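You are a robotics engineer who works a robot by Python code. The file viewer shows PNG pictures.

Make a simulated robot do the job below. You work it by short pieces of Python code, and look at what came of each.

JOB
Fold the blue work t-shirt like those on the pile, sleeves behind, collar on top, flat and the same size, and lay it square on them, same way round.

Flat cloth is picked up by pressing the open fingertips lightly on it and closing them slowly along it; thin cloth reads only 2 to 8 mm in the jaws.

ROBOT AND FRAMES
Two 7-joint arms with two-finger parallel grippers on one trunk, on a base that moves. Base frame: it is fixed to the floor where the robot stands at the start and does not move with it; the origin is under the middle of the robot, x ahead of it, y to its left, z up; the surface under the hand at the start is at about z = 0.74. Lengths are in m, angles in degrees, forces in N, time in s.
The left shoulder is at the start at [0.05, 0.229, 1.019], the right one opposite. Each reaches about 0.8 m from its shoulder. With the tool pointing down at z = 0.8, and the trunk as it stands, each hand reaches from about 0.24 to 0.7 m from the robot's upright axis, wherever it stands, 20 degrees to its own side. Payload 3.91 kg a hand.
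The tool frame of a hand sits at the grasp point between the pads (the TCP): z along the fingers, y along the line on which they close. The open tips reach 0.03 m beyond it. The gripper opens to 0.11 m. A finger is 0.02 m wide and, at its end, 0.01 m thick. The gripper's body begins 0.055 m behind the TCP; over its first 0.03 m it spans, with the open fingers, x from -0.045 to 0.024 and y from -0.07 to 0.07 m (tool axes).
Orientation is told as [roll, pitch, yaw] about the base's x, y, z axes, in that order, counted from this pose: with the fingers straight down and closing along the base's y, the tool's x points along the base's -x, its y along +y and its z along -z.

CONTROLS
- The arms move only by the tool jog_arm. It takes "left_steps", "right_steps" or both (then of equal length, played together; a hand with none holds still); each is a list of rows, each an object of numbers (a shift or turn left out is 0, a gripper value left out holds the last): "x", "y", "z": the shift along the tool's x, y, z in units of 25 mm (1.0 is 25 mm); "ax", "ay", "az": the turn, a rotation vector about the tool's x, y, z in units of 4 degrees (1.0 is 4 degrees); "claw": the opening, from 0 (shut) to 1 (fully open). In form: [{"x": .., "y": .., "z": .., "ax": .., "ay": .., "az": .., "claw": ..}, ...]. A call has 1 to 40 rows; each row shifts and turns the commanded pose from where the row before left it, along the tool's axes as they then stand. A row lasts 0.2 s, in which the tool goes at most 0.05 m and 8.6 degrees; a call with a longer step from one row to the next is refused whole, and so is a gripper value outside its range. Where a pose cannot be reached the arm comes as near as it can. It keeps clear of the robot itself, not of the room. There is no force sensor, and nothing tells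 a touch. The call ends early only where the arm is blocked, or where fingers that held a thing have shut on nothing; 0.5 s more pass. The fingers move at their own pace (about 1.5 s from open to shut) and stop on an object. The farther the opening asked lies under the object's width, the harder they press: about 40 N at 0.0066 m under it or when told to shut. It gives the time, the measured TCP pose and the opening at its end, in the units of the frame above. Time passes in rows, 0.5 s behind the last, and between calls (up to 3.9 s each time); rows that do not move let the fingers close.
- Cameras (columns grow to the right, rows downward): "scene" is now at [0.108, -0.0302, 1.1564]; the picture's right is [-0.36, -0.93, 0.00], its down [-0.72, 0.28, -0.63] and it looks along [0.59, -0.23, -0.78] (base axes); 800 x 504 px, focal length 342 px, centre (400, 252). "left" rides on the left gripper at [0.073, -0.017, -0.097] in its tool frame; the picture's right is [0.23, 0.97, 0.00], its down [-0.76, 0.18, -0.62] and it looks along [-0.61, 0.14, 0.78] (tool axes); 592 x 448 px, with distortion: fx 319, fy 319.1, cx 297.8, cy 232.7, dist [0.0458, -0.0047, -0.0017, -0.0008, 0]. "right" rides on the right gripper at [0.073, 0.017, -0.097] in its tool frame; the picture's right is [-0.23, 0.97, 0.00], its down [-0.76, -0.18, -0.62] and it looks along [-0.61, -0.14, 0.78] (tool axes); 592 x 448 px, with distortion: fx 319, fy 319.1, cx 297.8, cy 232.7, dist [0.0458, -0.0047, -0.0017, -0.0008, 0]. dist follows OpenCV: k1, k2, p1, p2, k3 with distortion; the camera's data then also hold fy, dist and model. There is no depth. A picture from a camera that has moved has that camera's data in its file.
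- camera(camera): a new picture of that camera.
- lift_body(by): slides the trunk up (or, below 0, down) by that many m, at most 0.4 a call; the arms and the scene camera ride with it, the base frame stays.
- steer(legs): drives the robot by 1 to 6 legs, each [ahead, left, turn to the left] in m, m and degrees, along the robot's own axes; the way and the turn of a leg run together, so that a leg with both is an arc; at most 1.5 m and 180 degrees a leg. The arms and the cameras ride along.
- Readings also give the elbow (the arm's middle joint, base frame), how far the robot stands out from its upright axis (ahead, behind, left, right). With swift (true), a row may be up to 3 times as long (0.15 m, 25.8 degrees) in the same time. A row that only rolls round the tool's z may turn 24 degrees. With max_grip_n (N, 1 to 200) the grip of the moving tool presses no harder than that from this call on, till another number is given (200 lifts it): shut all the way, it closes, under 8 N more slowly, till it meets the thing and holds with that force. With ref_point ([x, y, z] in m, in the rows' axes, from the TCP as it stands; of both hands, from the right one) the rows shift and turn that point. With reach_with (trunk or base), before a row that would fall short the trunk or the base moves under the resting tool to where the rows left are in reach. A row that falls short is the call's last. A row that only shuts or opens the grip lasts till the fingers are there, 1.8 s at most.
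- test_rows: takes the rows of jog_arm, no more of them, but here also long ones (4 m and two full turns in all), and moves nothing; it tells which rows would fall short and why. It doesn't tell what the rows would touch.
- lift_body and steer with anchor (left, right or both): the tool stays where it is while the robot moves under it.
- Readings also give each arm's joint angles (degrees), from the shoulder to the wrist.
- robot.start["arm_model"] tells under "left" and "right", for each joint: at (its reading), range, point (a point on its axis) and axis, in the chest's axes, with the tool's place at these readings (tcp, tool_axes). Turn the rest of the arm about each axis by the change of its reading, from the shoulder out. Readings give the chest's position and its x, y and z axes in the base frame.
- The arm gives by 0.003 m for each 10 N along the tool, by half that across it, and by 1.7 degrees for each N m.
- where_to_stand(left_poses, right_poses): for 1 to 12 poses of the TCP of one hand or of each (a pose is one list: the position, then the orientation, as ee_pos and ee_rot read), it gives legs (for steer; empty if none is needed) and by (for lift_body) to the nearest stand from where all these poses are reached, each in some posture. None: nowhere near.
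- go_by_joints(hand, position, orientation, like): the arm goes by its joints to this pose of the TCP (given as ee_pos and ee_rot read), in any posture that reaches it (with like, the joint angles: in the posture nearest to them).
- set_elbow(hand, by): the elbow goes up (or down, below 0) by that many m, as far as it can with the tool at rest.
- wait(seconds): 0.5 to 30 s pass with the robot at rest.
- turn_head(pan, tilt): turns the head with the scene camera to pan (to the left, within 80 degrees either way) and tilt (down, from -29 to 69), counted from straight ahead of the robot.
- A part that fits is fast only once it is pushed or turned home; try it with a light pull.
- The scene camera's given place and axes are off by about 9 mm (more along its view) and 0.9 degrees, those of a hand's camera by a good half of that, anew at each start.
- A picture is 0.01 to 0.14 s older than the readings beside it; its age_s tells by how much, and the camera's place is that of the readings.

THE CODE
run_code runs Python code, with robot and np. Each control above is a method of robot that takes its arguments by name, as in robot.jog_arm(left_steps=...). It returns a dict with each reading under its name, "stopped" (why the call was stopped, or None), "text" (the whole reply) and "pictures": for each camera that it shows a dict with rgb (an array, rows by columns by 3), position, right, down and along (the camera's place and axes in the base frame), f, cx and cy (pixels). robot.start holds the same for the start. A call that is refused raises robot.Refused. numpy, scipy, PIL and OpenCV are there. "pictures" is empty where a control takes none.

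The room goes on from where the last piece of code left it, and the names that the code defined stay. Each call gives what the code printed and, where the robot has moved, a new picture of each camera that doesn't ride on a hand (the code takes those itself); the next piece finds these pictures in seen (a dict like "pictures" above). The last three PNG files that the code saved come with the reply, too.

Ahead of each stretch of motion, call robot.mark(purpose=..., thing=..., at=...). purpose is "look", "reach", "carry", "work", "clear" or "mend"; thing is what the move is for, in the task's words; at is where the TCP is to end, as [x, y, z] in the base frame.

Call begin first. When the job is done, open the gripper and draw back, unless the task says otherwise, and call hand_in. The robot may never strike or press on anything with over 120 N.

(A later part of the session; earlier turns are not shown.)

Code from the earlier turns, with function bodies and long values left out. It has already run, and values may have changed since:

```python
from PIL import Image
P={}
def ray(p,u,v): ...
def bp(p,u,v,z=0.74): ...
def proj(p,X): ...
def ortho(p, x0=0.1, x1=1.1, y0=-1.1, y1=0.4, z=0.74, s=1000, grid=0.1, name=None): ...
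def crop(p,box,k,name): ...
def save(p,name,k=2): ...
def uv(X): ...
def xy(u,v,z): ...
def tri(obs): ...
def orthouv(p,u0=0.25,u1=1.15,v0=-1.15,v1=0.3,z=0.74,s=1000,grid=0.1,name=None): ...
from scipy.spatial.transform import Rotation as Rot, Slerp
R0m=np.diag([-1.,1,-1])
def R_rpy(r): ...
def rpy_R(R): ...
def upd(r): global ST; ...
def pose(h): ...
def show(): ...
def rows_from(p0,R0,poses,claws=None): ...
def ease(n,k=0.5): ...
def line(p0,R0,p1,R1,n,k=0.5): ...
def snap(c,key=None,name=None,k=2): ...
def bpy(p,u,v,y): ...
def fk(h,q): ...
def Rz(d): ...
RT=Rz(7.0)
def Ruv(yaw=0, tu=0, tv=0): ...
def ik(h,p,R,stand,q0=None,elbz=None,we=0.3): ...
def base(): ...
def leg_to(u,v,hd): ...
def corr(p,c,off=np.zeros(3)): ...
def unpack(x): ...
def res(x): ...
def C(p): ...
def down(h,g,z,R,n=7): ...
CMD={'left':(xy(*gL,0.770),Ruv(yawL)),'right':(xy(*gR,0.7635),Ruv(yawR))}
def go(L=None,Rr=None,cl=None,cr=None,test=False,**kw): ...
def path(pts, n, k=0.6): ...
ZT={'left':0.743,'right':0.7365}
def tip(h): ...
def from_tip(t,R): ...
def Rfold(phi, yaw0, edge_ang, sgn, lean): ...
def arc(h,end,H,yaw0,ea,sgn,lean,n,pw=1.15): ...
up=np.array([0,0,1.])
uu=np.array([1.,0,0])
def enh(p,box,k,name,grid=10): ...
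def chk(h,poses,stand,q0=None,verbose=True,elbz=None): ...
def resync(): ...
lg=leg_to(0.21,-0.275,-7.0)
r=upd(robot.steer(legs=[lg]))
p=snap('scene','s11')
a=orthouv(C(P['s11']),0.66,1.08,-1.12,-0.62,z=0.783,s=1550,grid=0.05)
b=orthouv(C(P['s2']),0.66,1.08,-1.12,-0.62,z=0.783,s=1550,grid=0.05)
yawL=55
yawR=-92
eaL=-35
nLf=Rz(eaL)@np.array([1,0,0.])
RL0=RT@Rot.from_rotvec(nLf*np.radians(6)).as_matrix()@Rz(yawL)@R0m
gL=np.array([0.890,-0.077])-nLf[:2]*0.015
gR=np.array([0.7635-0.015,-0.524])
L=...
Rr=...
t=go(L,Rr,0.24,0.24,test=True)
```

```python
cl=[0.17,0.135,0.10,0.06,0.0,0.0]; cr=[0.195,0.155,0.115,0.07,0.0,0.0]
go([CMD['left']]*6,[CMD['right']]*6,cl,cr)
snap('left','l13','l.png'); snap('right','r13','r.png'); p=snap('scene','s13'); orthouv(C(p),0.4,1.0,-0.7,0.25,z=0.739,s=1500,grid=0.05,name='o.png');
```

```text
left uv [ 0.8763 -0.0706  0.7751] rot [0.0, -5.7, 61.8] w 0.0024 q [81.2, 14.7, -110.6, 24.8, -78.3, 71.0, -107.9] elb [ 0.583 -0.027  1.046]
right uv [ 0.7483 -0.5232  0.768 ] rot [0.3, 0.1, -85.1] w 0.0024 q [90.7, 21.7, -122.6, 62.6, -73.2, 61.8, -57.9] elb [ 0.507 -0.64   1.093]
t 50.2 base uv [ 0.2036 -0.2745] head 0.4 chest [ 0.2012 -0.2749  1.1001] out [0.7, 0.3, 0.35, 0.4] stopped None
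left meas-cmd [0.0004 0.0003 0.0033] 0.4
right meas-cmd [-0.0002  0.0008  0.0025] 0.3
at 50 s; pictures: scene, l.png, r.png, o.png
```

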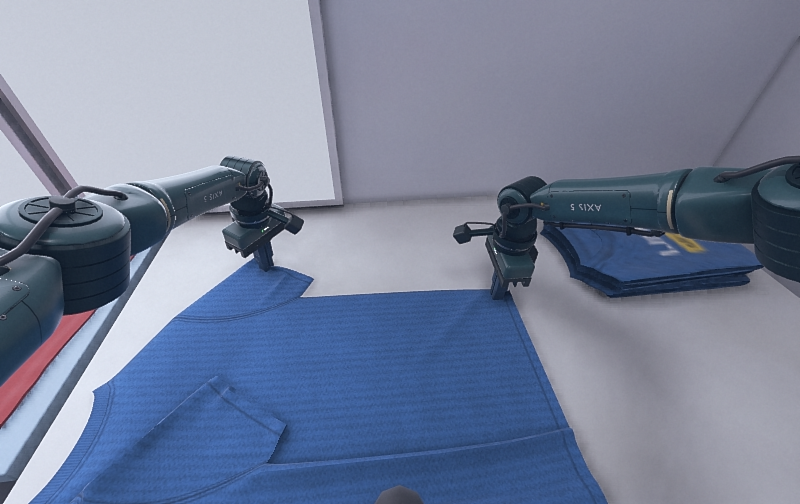

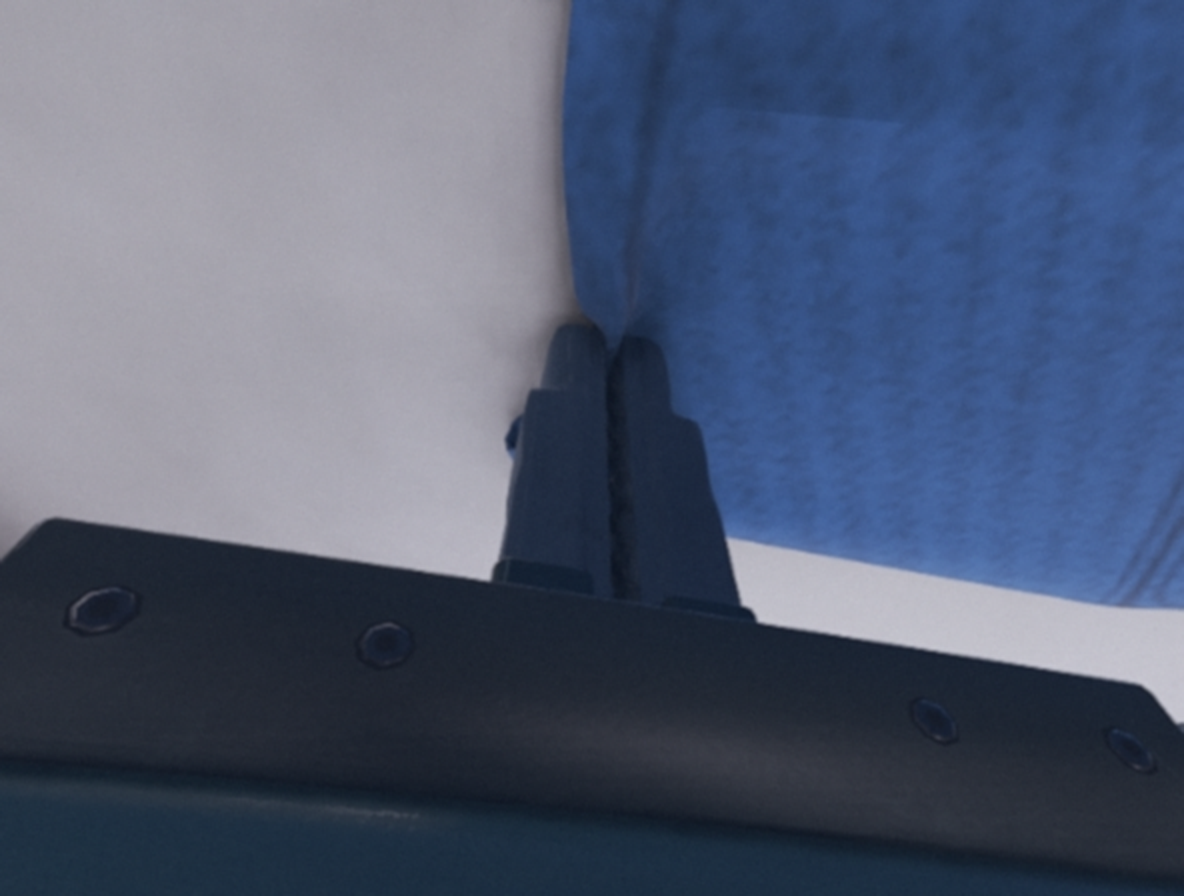

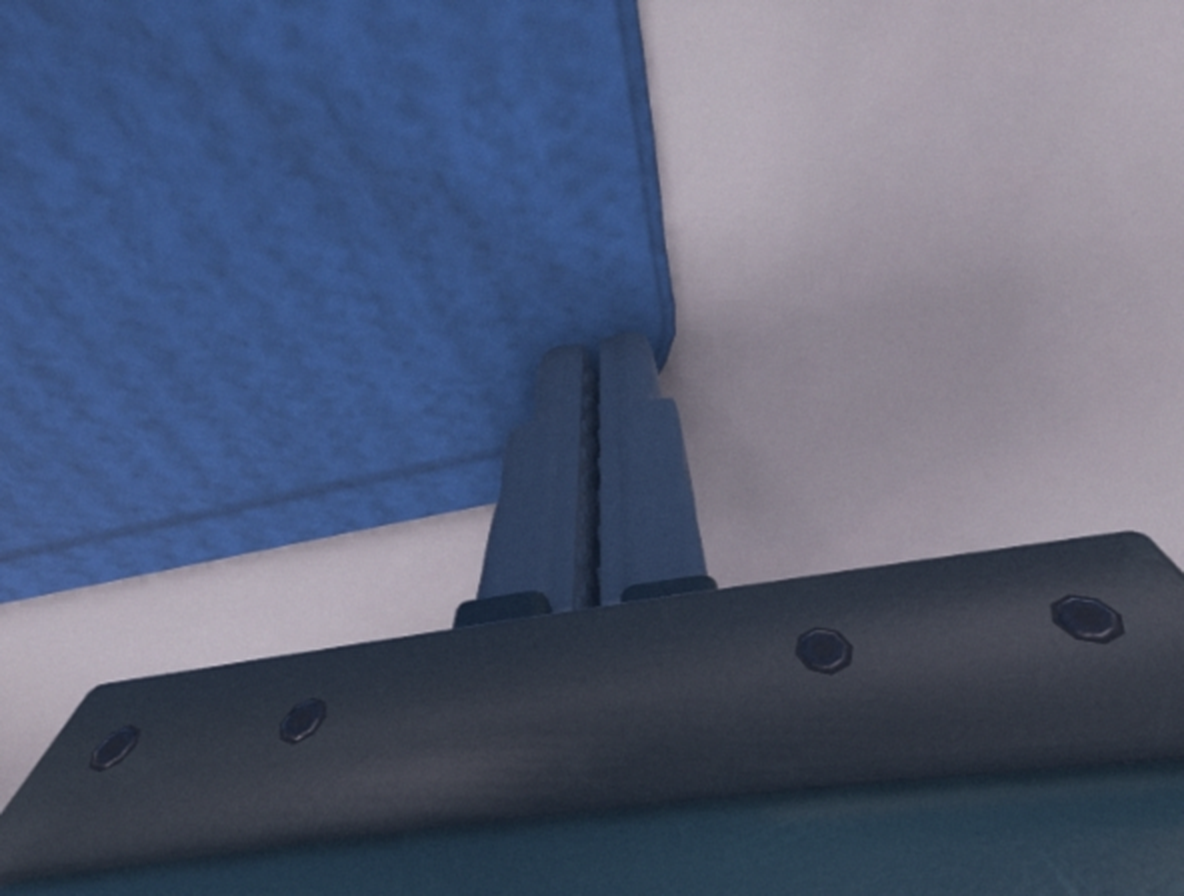

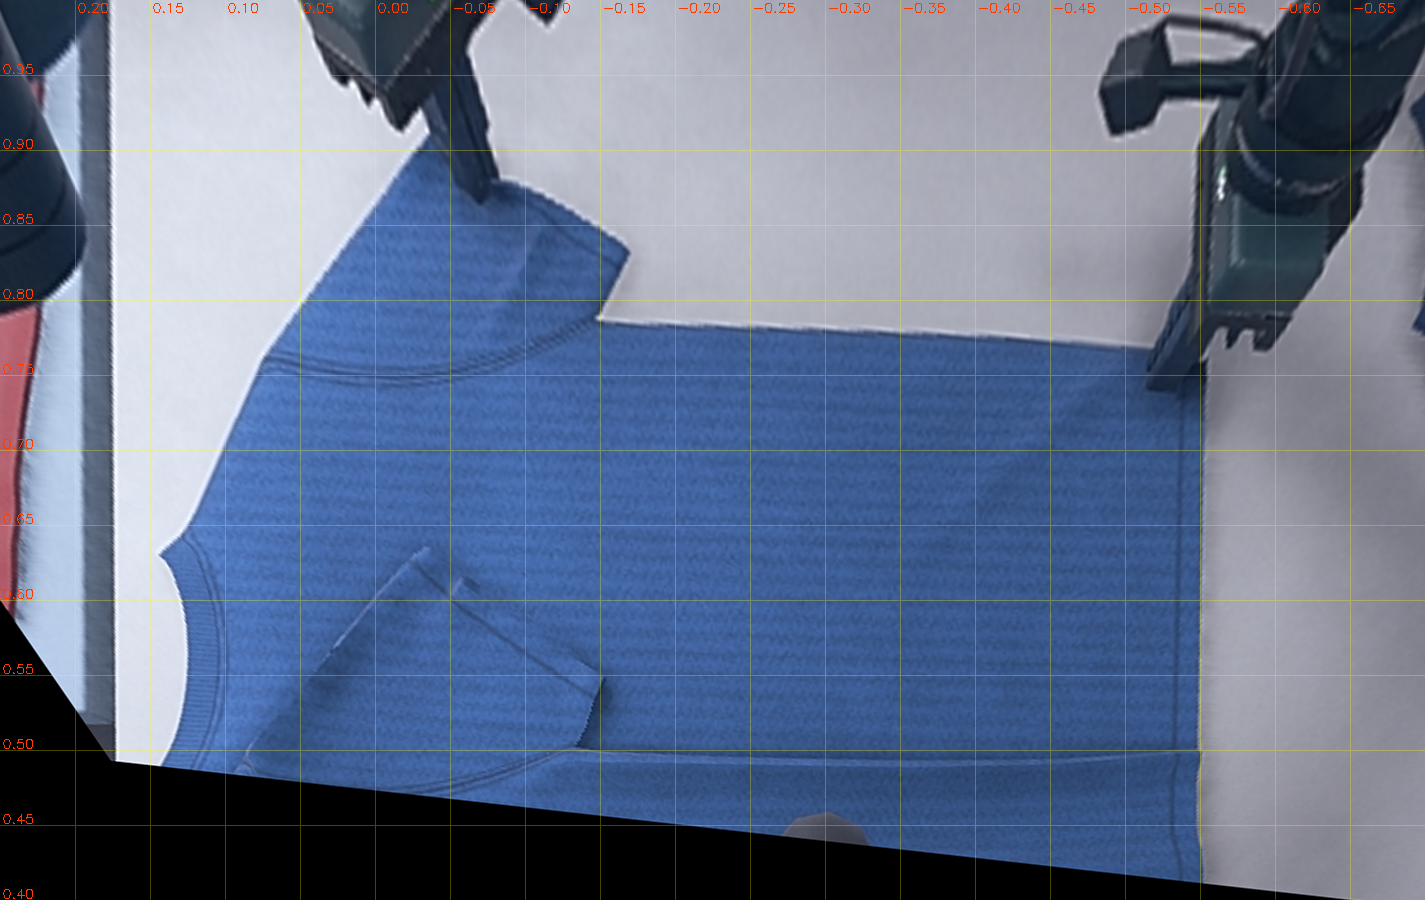

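```python
enh(P['r13'],(220,110,400,290),7,'c.png'); enh(P['s13'],(460,265,540,325),14,'c2.png')
```

```text
at 50 s; pictures: c.png, c2.png
```

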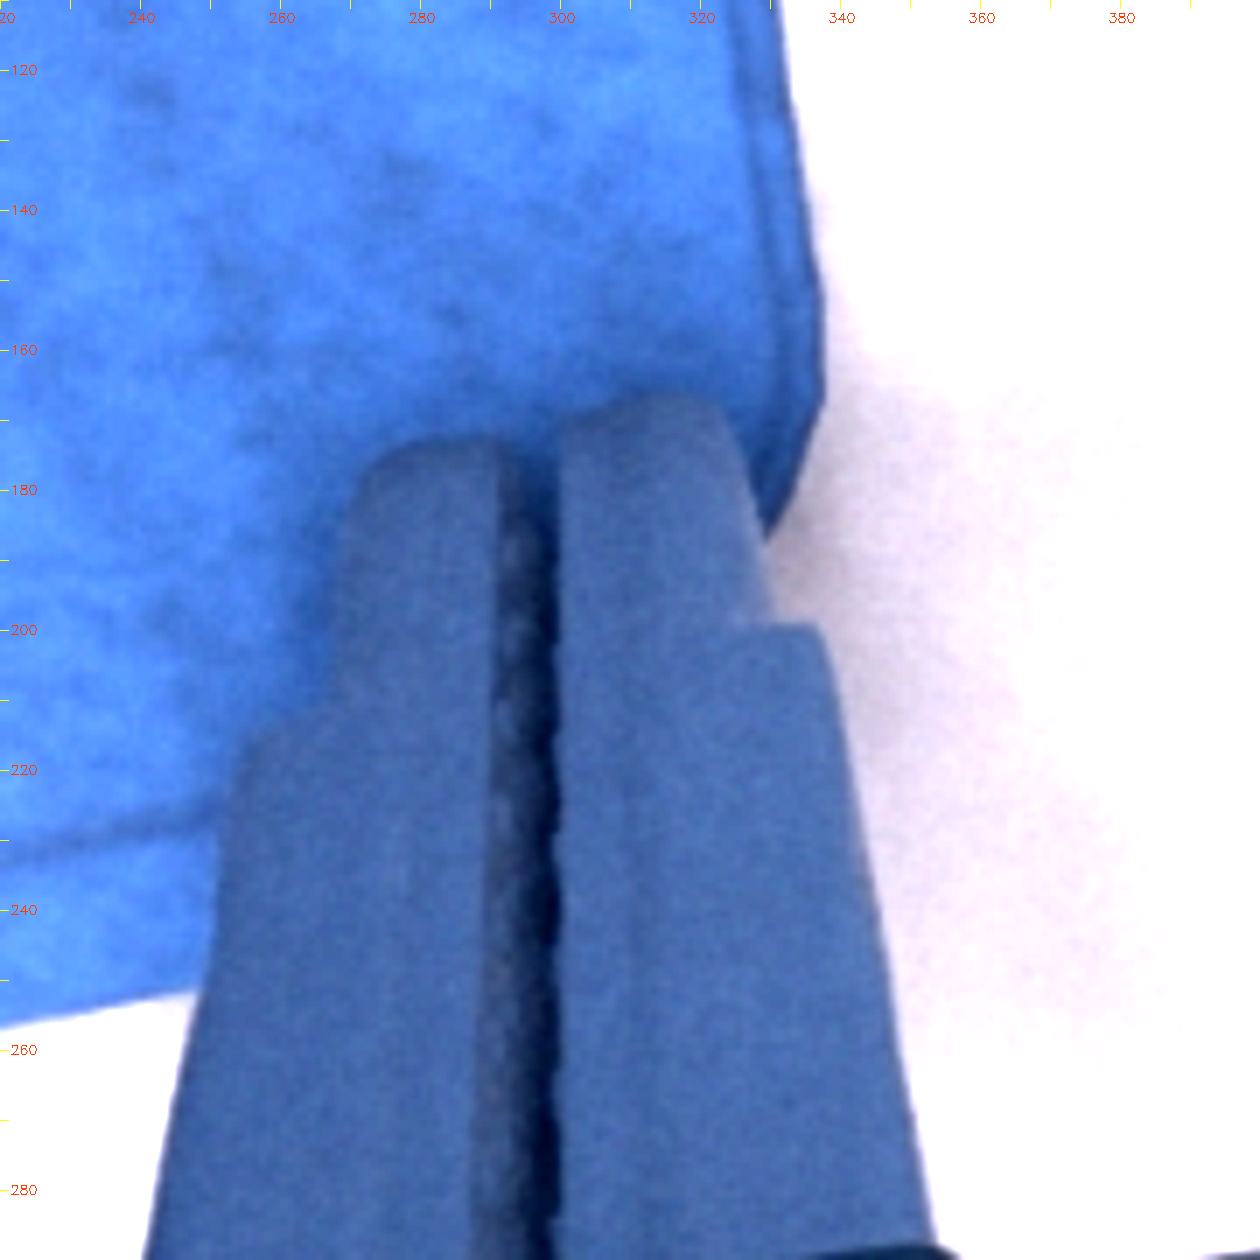

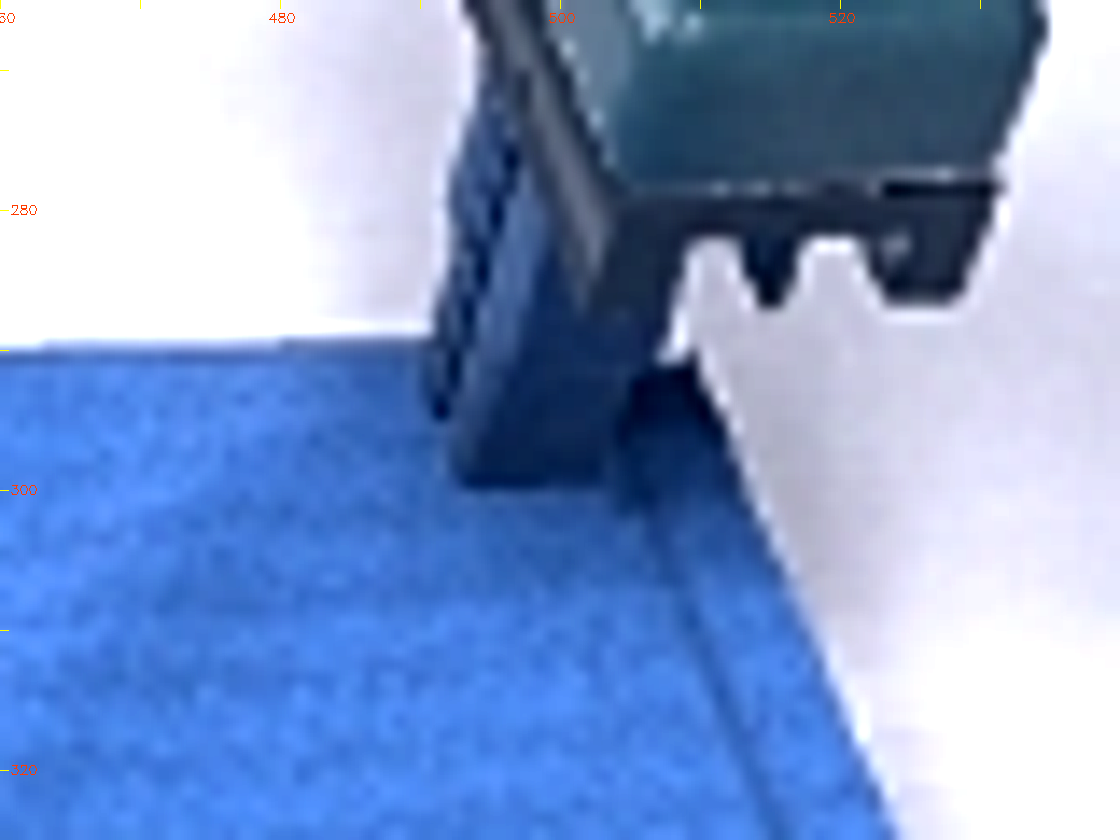

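```python
L=arc('left',(0.518,-0.056,ZT['left']+0.027),0.168,yawL,-33,-1,15,26)
Rr=arc('right',(0.622,-0.520,ZT['right']+0.022),0.066,yawR,0,-1,38,26)
for i in(0,1,6,12,18,25): print(uv(L[i][0]).round(3),(RT.T@L[i][1][:,2]).round(2),rpy_R(L[i][1]).round(0),uv(Rr[i][0]).round(3),(RT.T@Rr[i][1][:,2]).round(2))
t=go(L,Rr,test=True)
```

```text
[ 0.875 -0.072  0.779] [ 0.07  0.11 -0.99] [ 0. -8. 62.] [ 0.748 -0.524  0.768] [ 0.01 -0.   -1.  ]
[ 0.873 -0.073  0.788] [ 0.09  0.15 -0.99] [  1. -10.  62.] [ 0.747 -0.524  0.772] [ 0.03 -0.   -1.  ]
[ 0.832 -0.078  0.865] [ 0.16  0.36 -0.92] [  2. -23.  68.] [ 0.73  -0.524  0.801] [ 0.14 -0.   -0.99]
[ 0.694 -0.078  0.936] [ 0.13  0.54 -0.83] [ -6. -33.  95.] [ 0.675 -0.522  0.831] [ 0.33 -0.   -0.95]
[ 0.556 -0.07   0.886] [ 0.11  0.42 -0.9 ] [-16. -21. 122.] [ 0.622 -0.52   0.815] [ 0.5   0.   -0.87]
[ 0.511 -0.06   0.799] [ 0.22  0.14 -0.97] [-15.  -1. 128.] [ 0.604 -0.52   0.782] [ 0.62  0.   -0.79]
every row is in reach
at 50 s; pictures: scene
```

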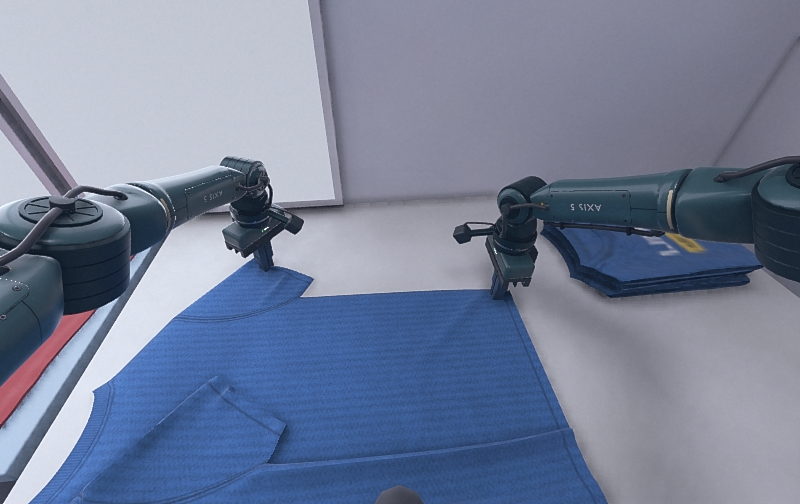

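```python
robot.mark(purpose="work",thing="blue t-shirt: fold the far side and sleeve onto the back",at=[float(x) for x in L[-1][0]])
go(L,Rr)
robot.mark(purpose="look",thing="the folded sides of the blue t-shirt",at=[float(x) for x in L[-1][0]])
r=upd(robot.turn_head(pan=8,tilt=60))
snap('left','l14','l.png'); snap('right','r14','r.png'); p=snap('scene','s14'); orthouv(C(p),0.33,0.9,-0.7,0.25,z=0.742,s=1600,grid=0.05,name='o.png');
```

```text
left uv [ 0.5114 -0.0599  0.7987] rot [-15.0, -0.4, 127.9] w 0.0022 q [91.3, 62.4, -124.5, 144.0, -130.2, 79.7, 36.9] elb [0.466 0.194 1.091]
right uv [ 0.6029 -0.5195  0.7828] rot [37.8, 1.0, -84.6] w 0.0022 q [84.8, 53.8, -121.2, 126.8, -158.3, 60.1, 5.8] elb [ 0.392 -0.77   1.07 ]
t 55.9 base uv [ 0.2036 -0.2745] head 0.4 chest [ 0.202  -0.2751  1.0985] out [0.46, 0.3, 0.56, 0.54] stopped None
left meas-cmd [-0.0001  0.0004 -0.0003] 0.2
right meas-cmd [-0.0007  0.0005  0.0007] 0.3
at 57 s; pictures: scene, l.png, r.png, o.png
```

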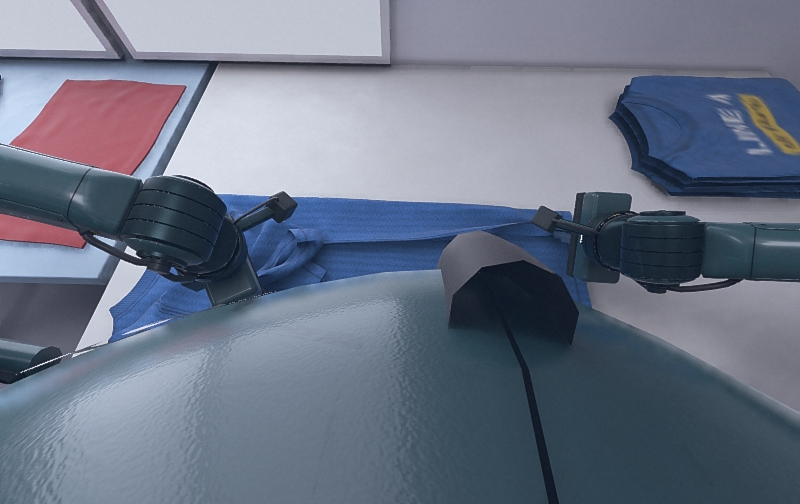

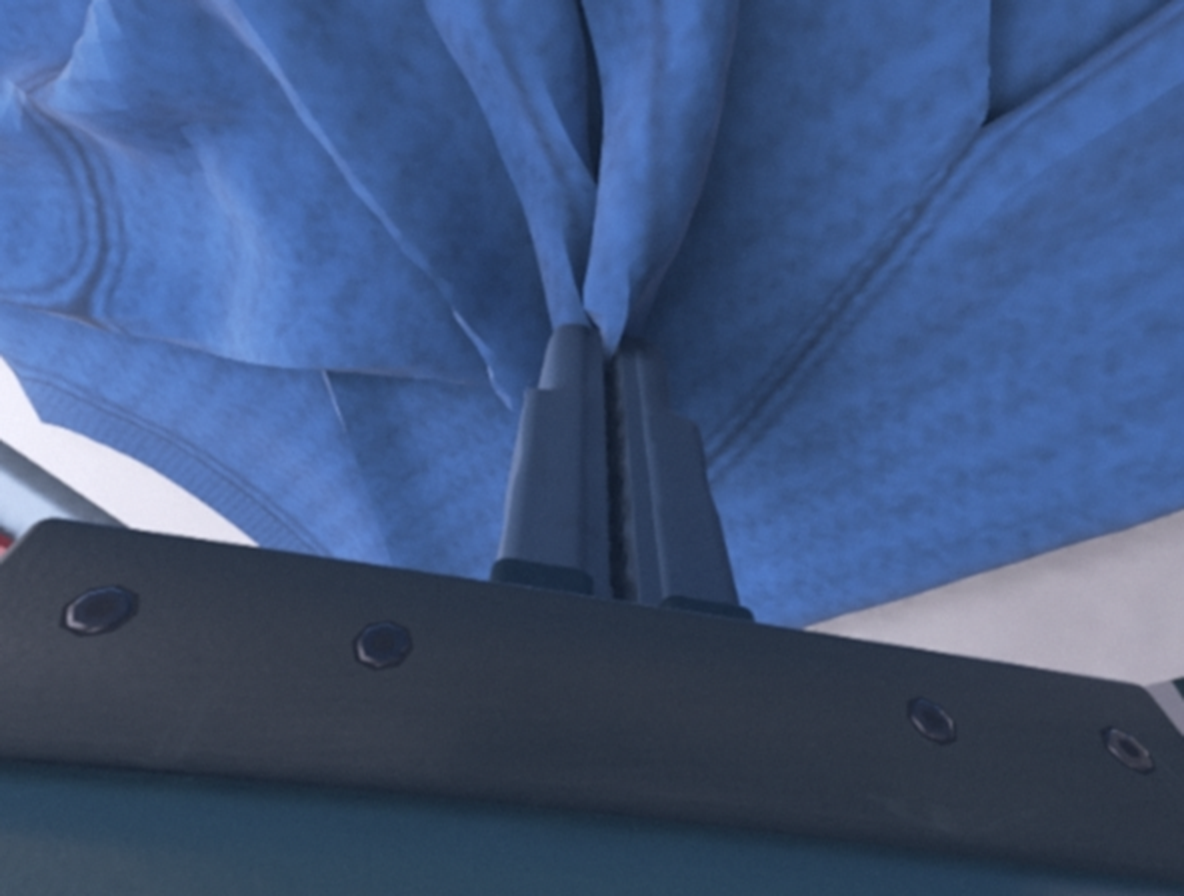

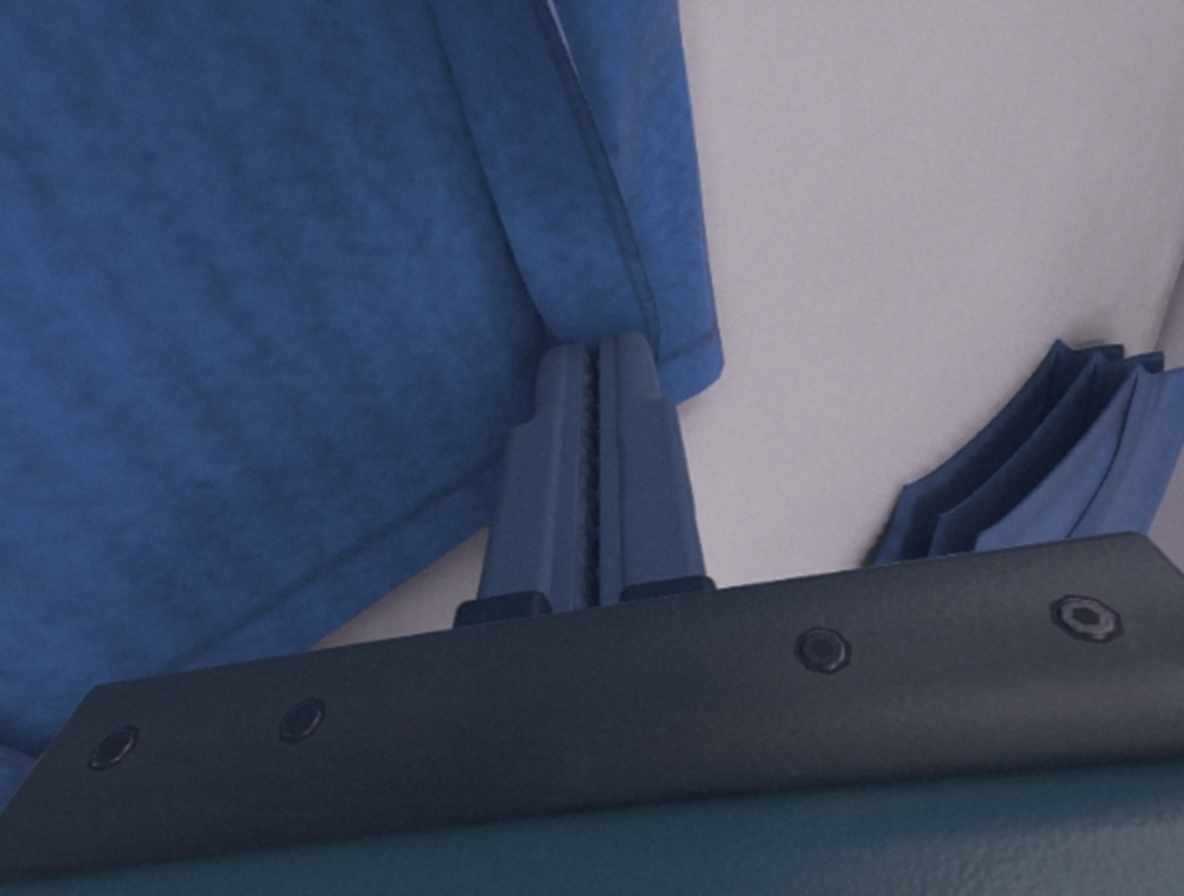

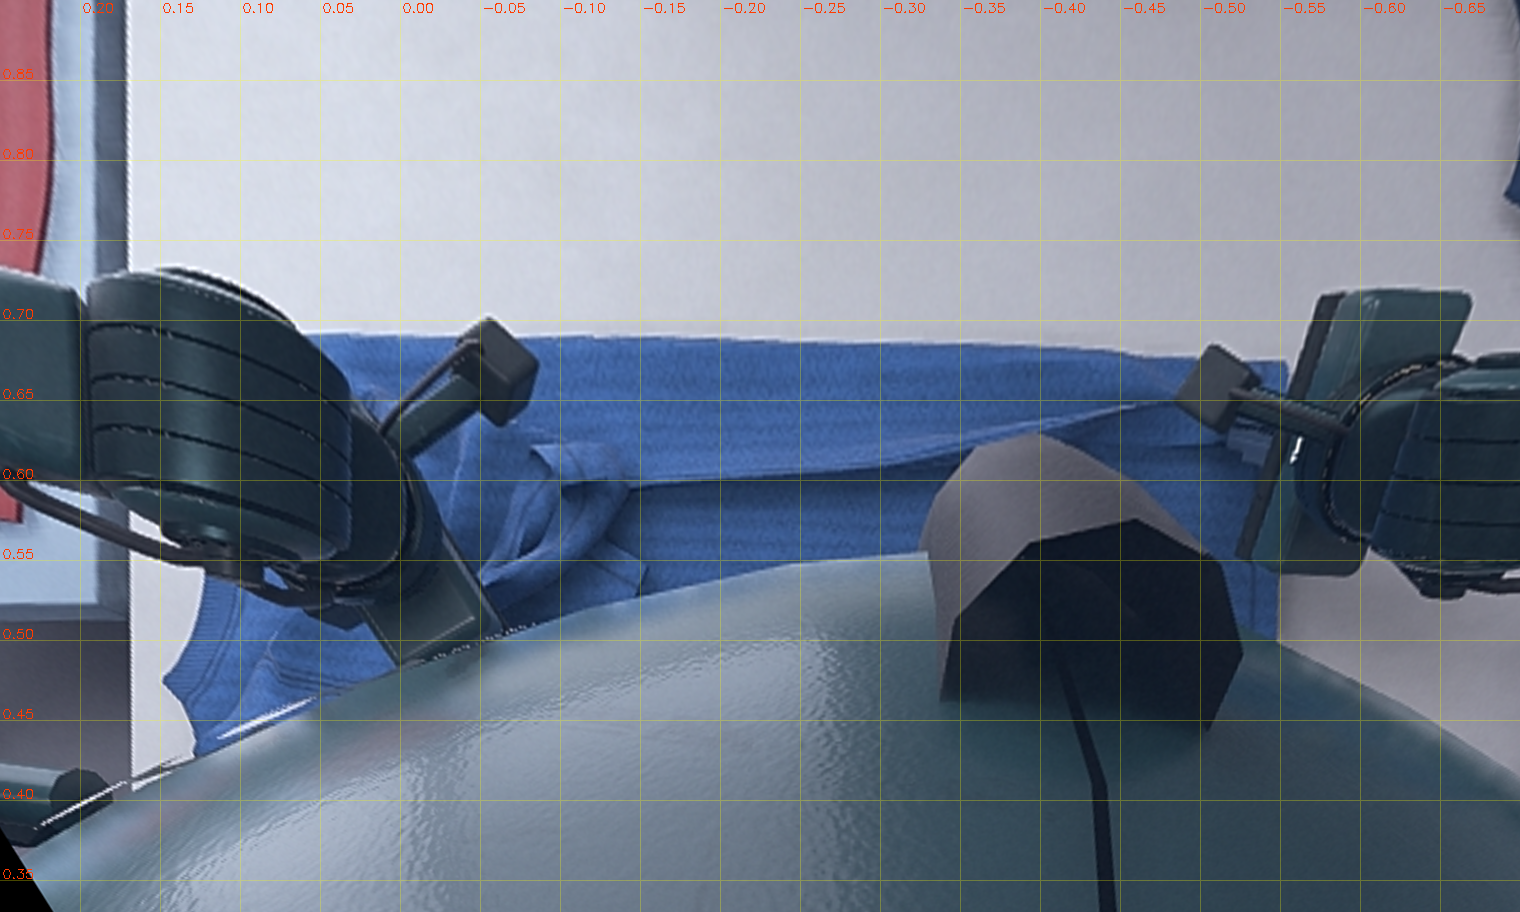

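```python
n2=np.array([-0.857,-0.515,0]); tL=tip('left'); tR=tip('right')
RfL=lambda l:Rfold(180,yawL,-33,-1,l)
L=path([CMD['left'],from_tip(tL+n2*0.018-up*0.005,RfL(8)),from_tip(tL+n2*0.05-up*0.005,RfL(-2)),from_tip(tL+n2*0.056+up*0.035,RfL(-10)),from_tip(tL+np.array([0.03,0.04,0.125]),RfL(-5))],14,0.8)
Rr=path([CMD['right'],from_tip(tR-uu*0.010-up*0.008,Ruv(yawR,24)),from_tip(tR-uu*0.028-up*0.011,Ruv(yawR,10)),from_tip(tR-uu*0.055-up*0.010,Ruv(yawR,2)),from_tip(tR-uu*0.063+up*0.03,Ruv(yawR,0)),from_tip(tR+np.array([-0.05,0.01,0.125]),Ruv(yawR,0))],14,0.8)
cl=[0.1,0.2,0.27]; cr=[0.08,0.14,0.18]
t=go(L,Rr,cl,cr,test=True)
if 'every row' in t['text']:
    robot.mark(purpose="clear",thing="far side of the blue t-shirt",at=[float(x) for x in L[-1][0]])
    go(L,Rr,cl,cr)
    snap('left','l15','l.png'); snap('right','r15','r.png'); p=snap('scene','s15'); orthouv(C(p),0.33,0.9,-0.7,0.25,z=0.742,s=1600,grid=0.05,name='o.png');
```

```text
every row is in reach
left uv [ 0.5503 -0.014   0.9252] rot [5.3, 0.1, 127.9] w 0.0294 q [107.9, 79.3, -106.1, 130.6, -81.2, 89.1, -1.7] elb [0.387 0.238 1.118]
right uv [ 0.5719 -0.5097  0.9137] rot [0.1, -0.1, -85.0] w 0.02 q [109.2, 49.2, -111.9, 118.6, -82.4, 77.9, -28.4] elb [ 0.406 -0.753  1.164]
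t 60.3 base uv [ 0.2036 -0.2745] head 0.4 chest [ 0.2023 -0.2749  1.1   ] out [0.45, 0.3, 0.59, 0.52] stopped None
left meas-cmd [0.0001 0.0006 0.0003] 0.3
right meas-cmd [-0.0001  0.0003  0.0002] 0.1
at 60 s; pictures: scene, l.png, r.png, o.png
```

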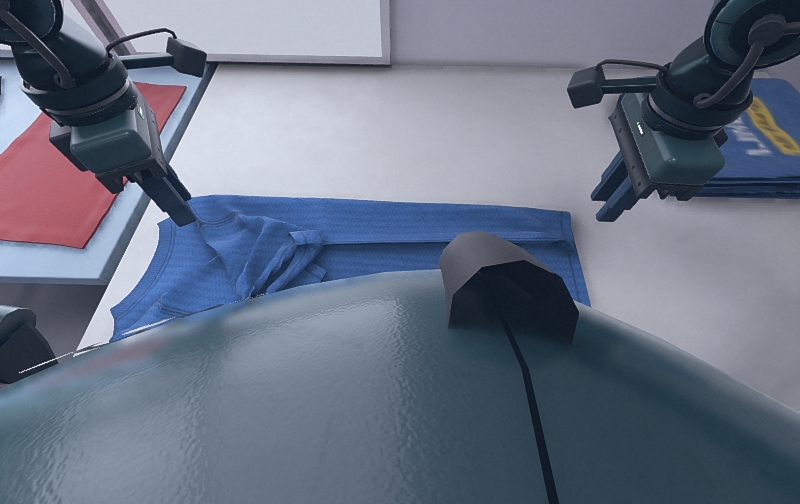

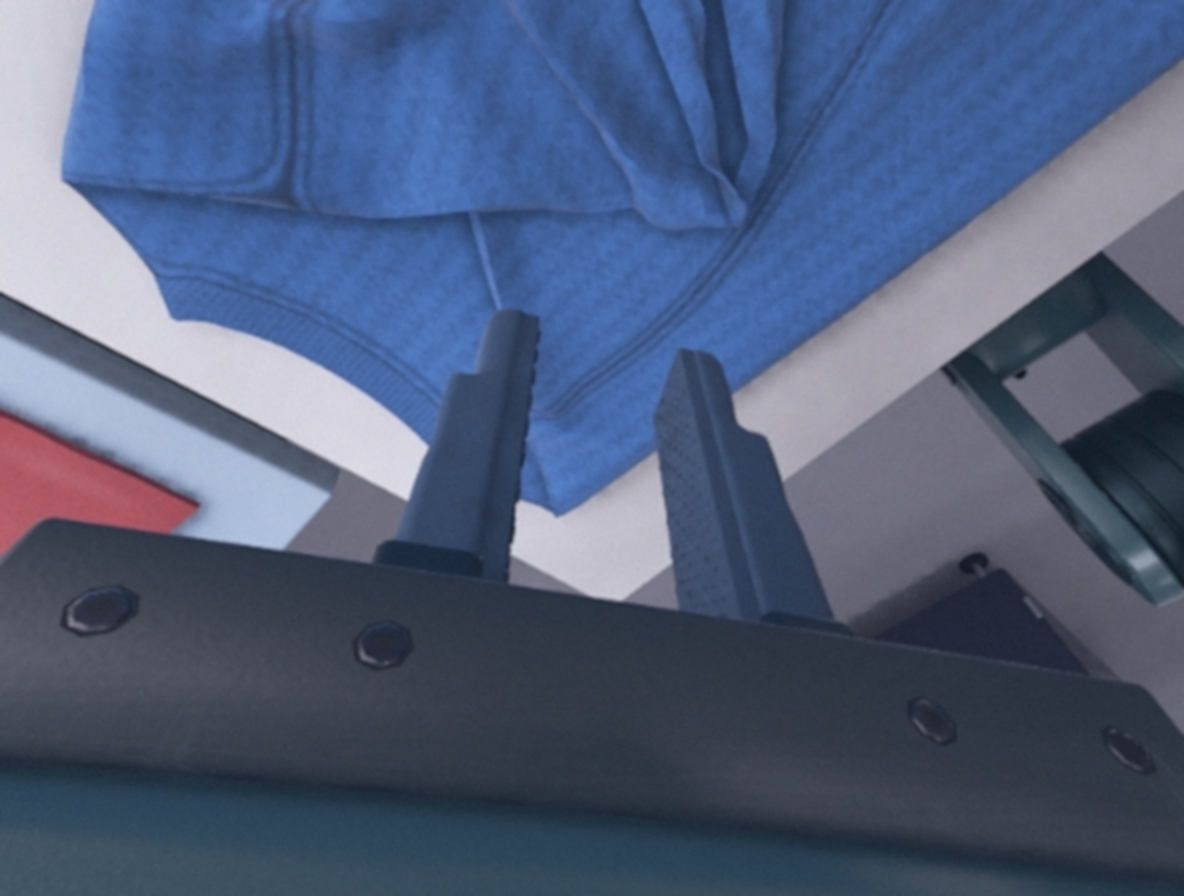

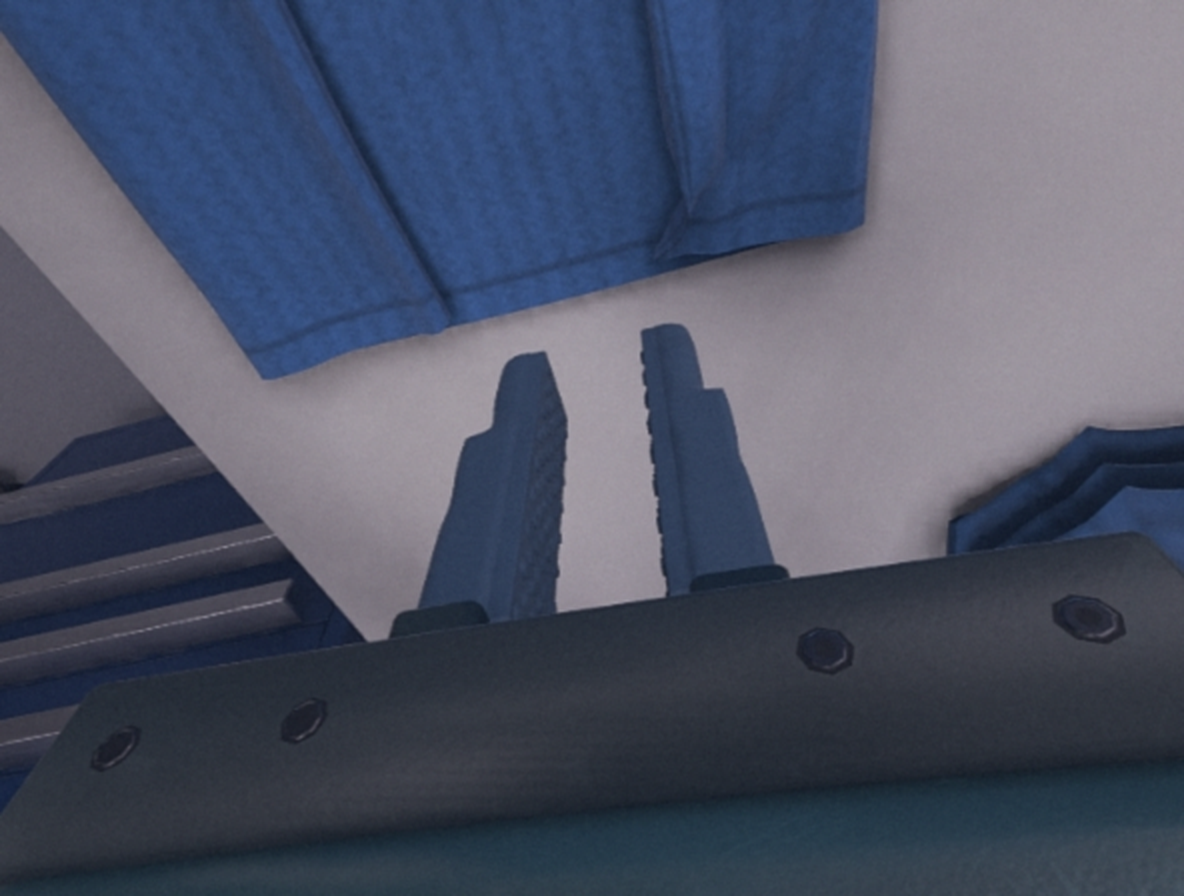

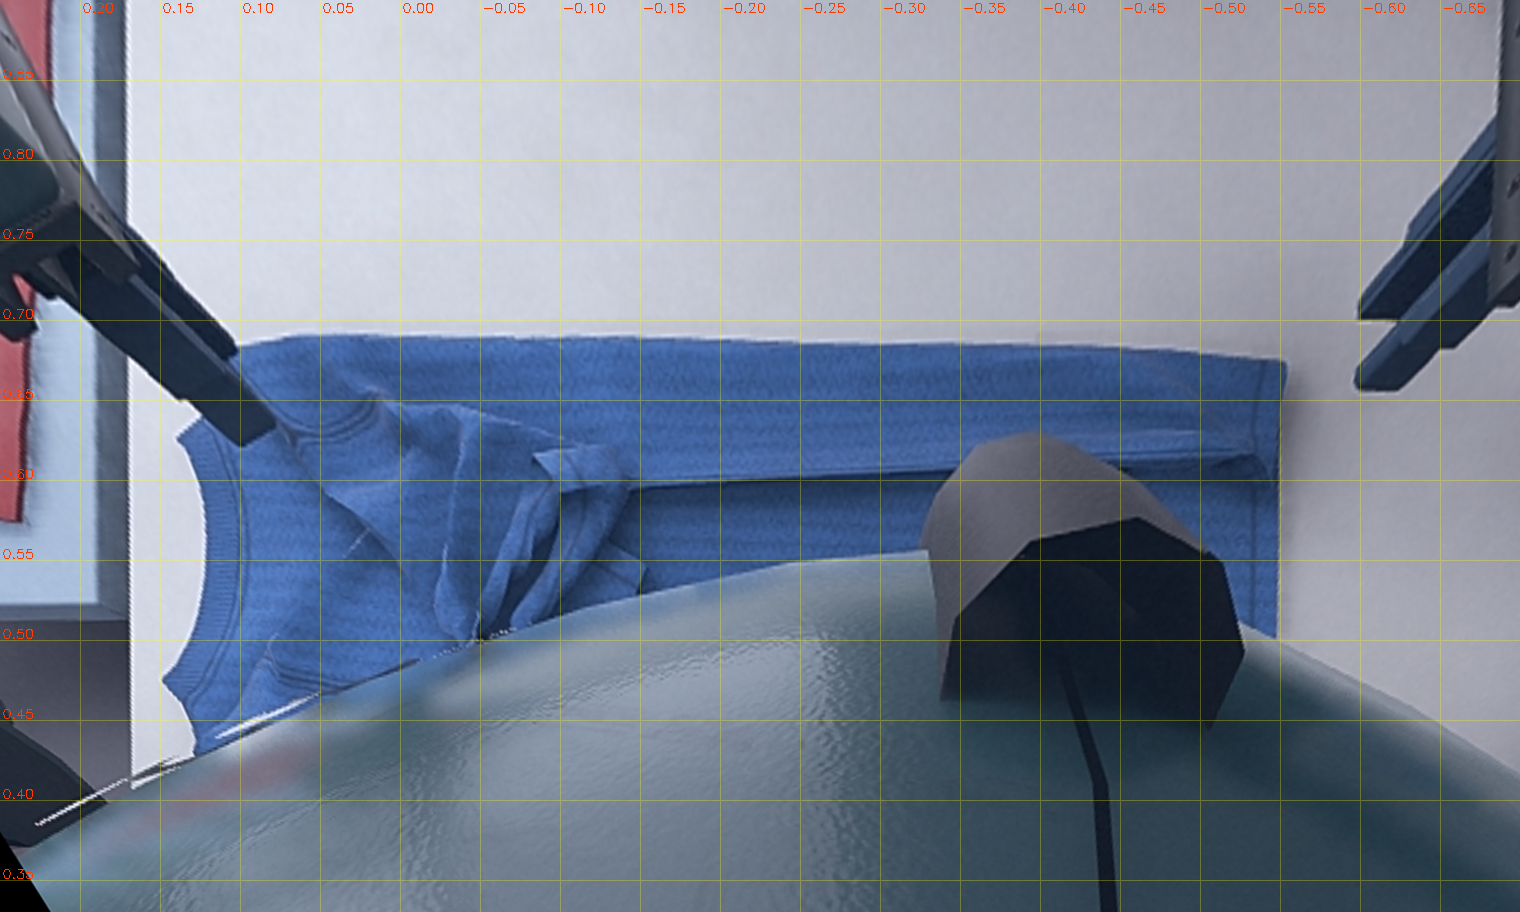

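```python
lg=leg_to(0.09,-0.01,-12); print(lg)
robot.mark(purpose="reach",thing="shoulders of the blue t-shirt",at=[float(x) for x in xy(0.662,0.11,0.773)])
r=upd(robot.steer(legs=[lg])); show(); resync()
r=upd(robot.turn_head(pan=-8,tilt=46))
snap('left','l16','l.png'); snap('right','r16'); p=snap('scene','s16','s.png'); orthouv(C(p),0.33,0.8,-0.65,0.22,z=0.745,s=1800,grid=0.05,name='o.png');
```

```text
[-0.15487117222396876, 0.24271510317732942, -5.4]
left uv [0.4582 0.2129 0.9253] rot [5.3, 0.1, 122.6] w 0.0294 q [107.9, 79.3, -106.1, 130.7, -81.2, 89.1, -1.7] elb [0.319 0.479 1.118]
right uv [ 0.4335 -0.2826  0.9132] rot [0.0, 0.0, -90.4] w 0.02 q [109.2, 49.2, -112.0, 118.6, -82.4, 77.9, -28.3] elb [ 0.246 -0.509  1.164]
t 63.0 base uv [ 0.091  -0.0143] head -4.7 chest [ 0.0876 -0.0145  1.0999] out [0.45, 0.3, 0.59, 0.52] stopped None
at 64 s; pictures: scene, l.png, s.png, o.png
```

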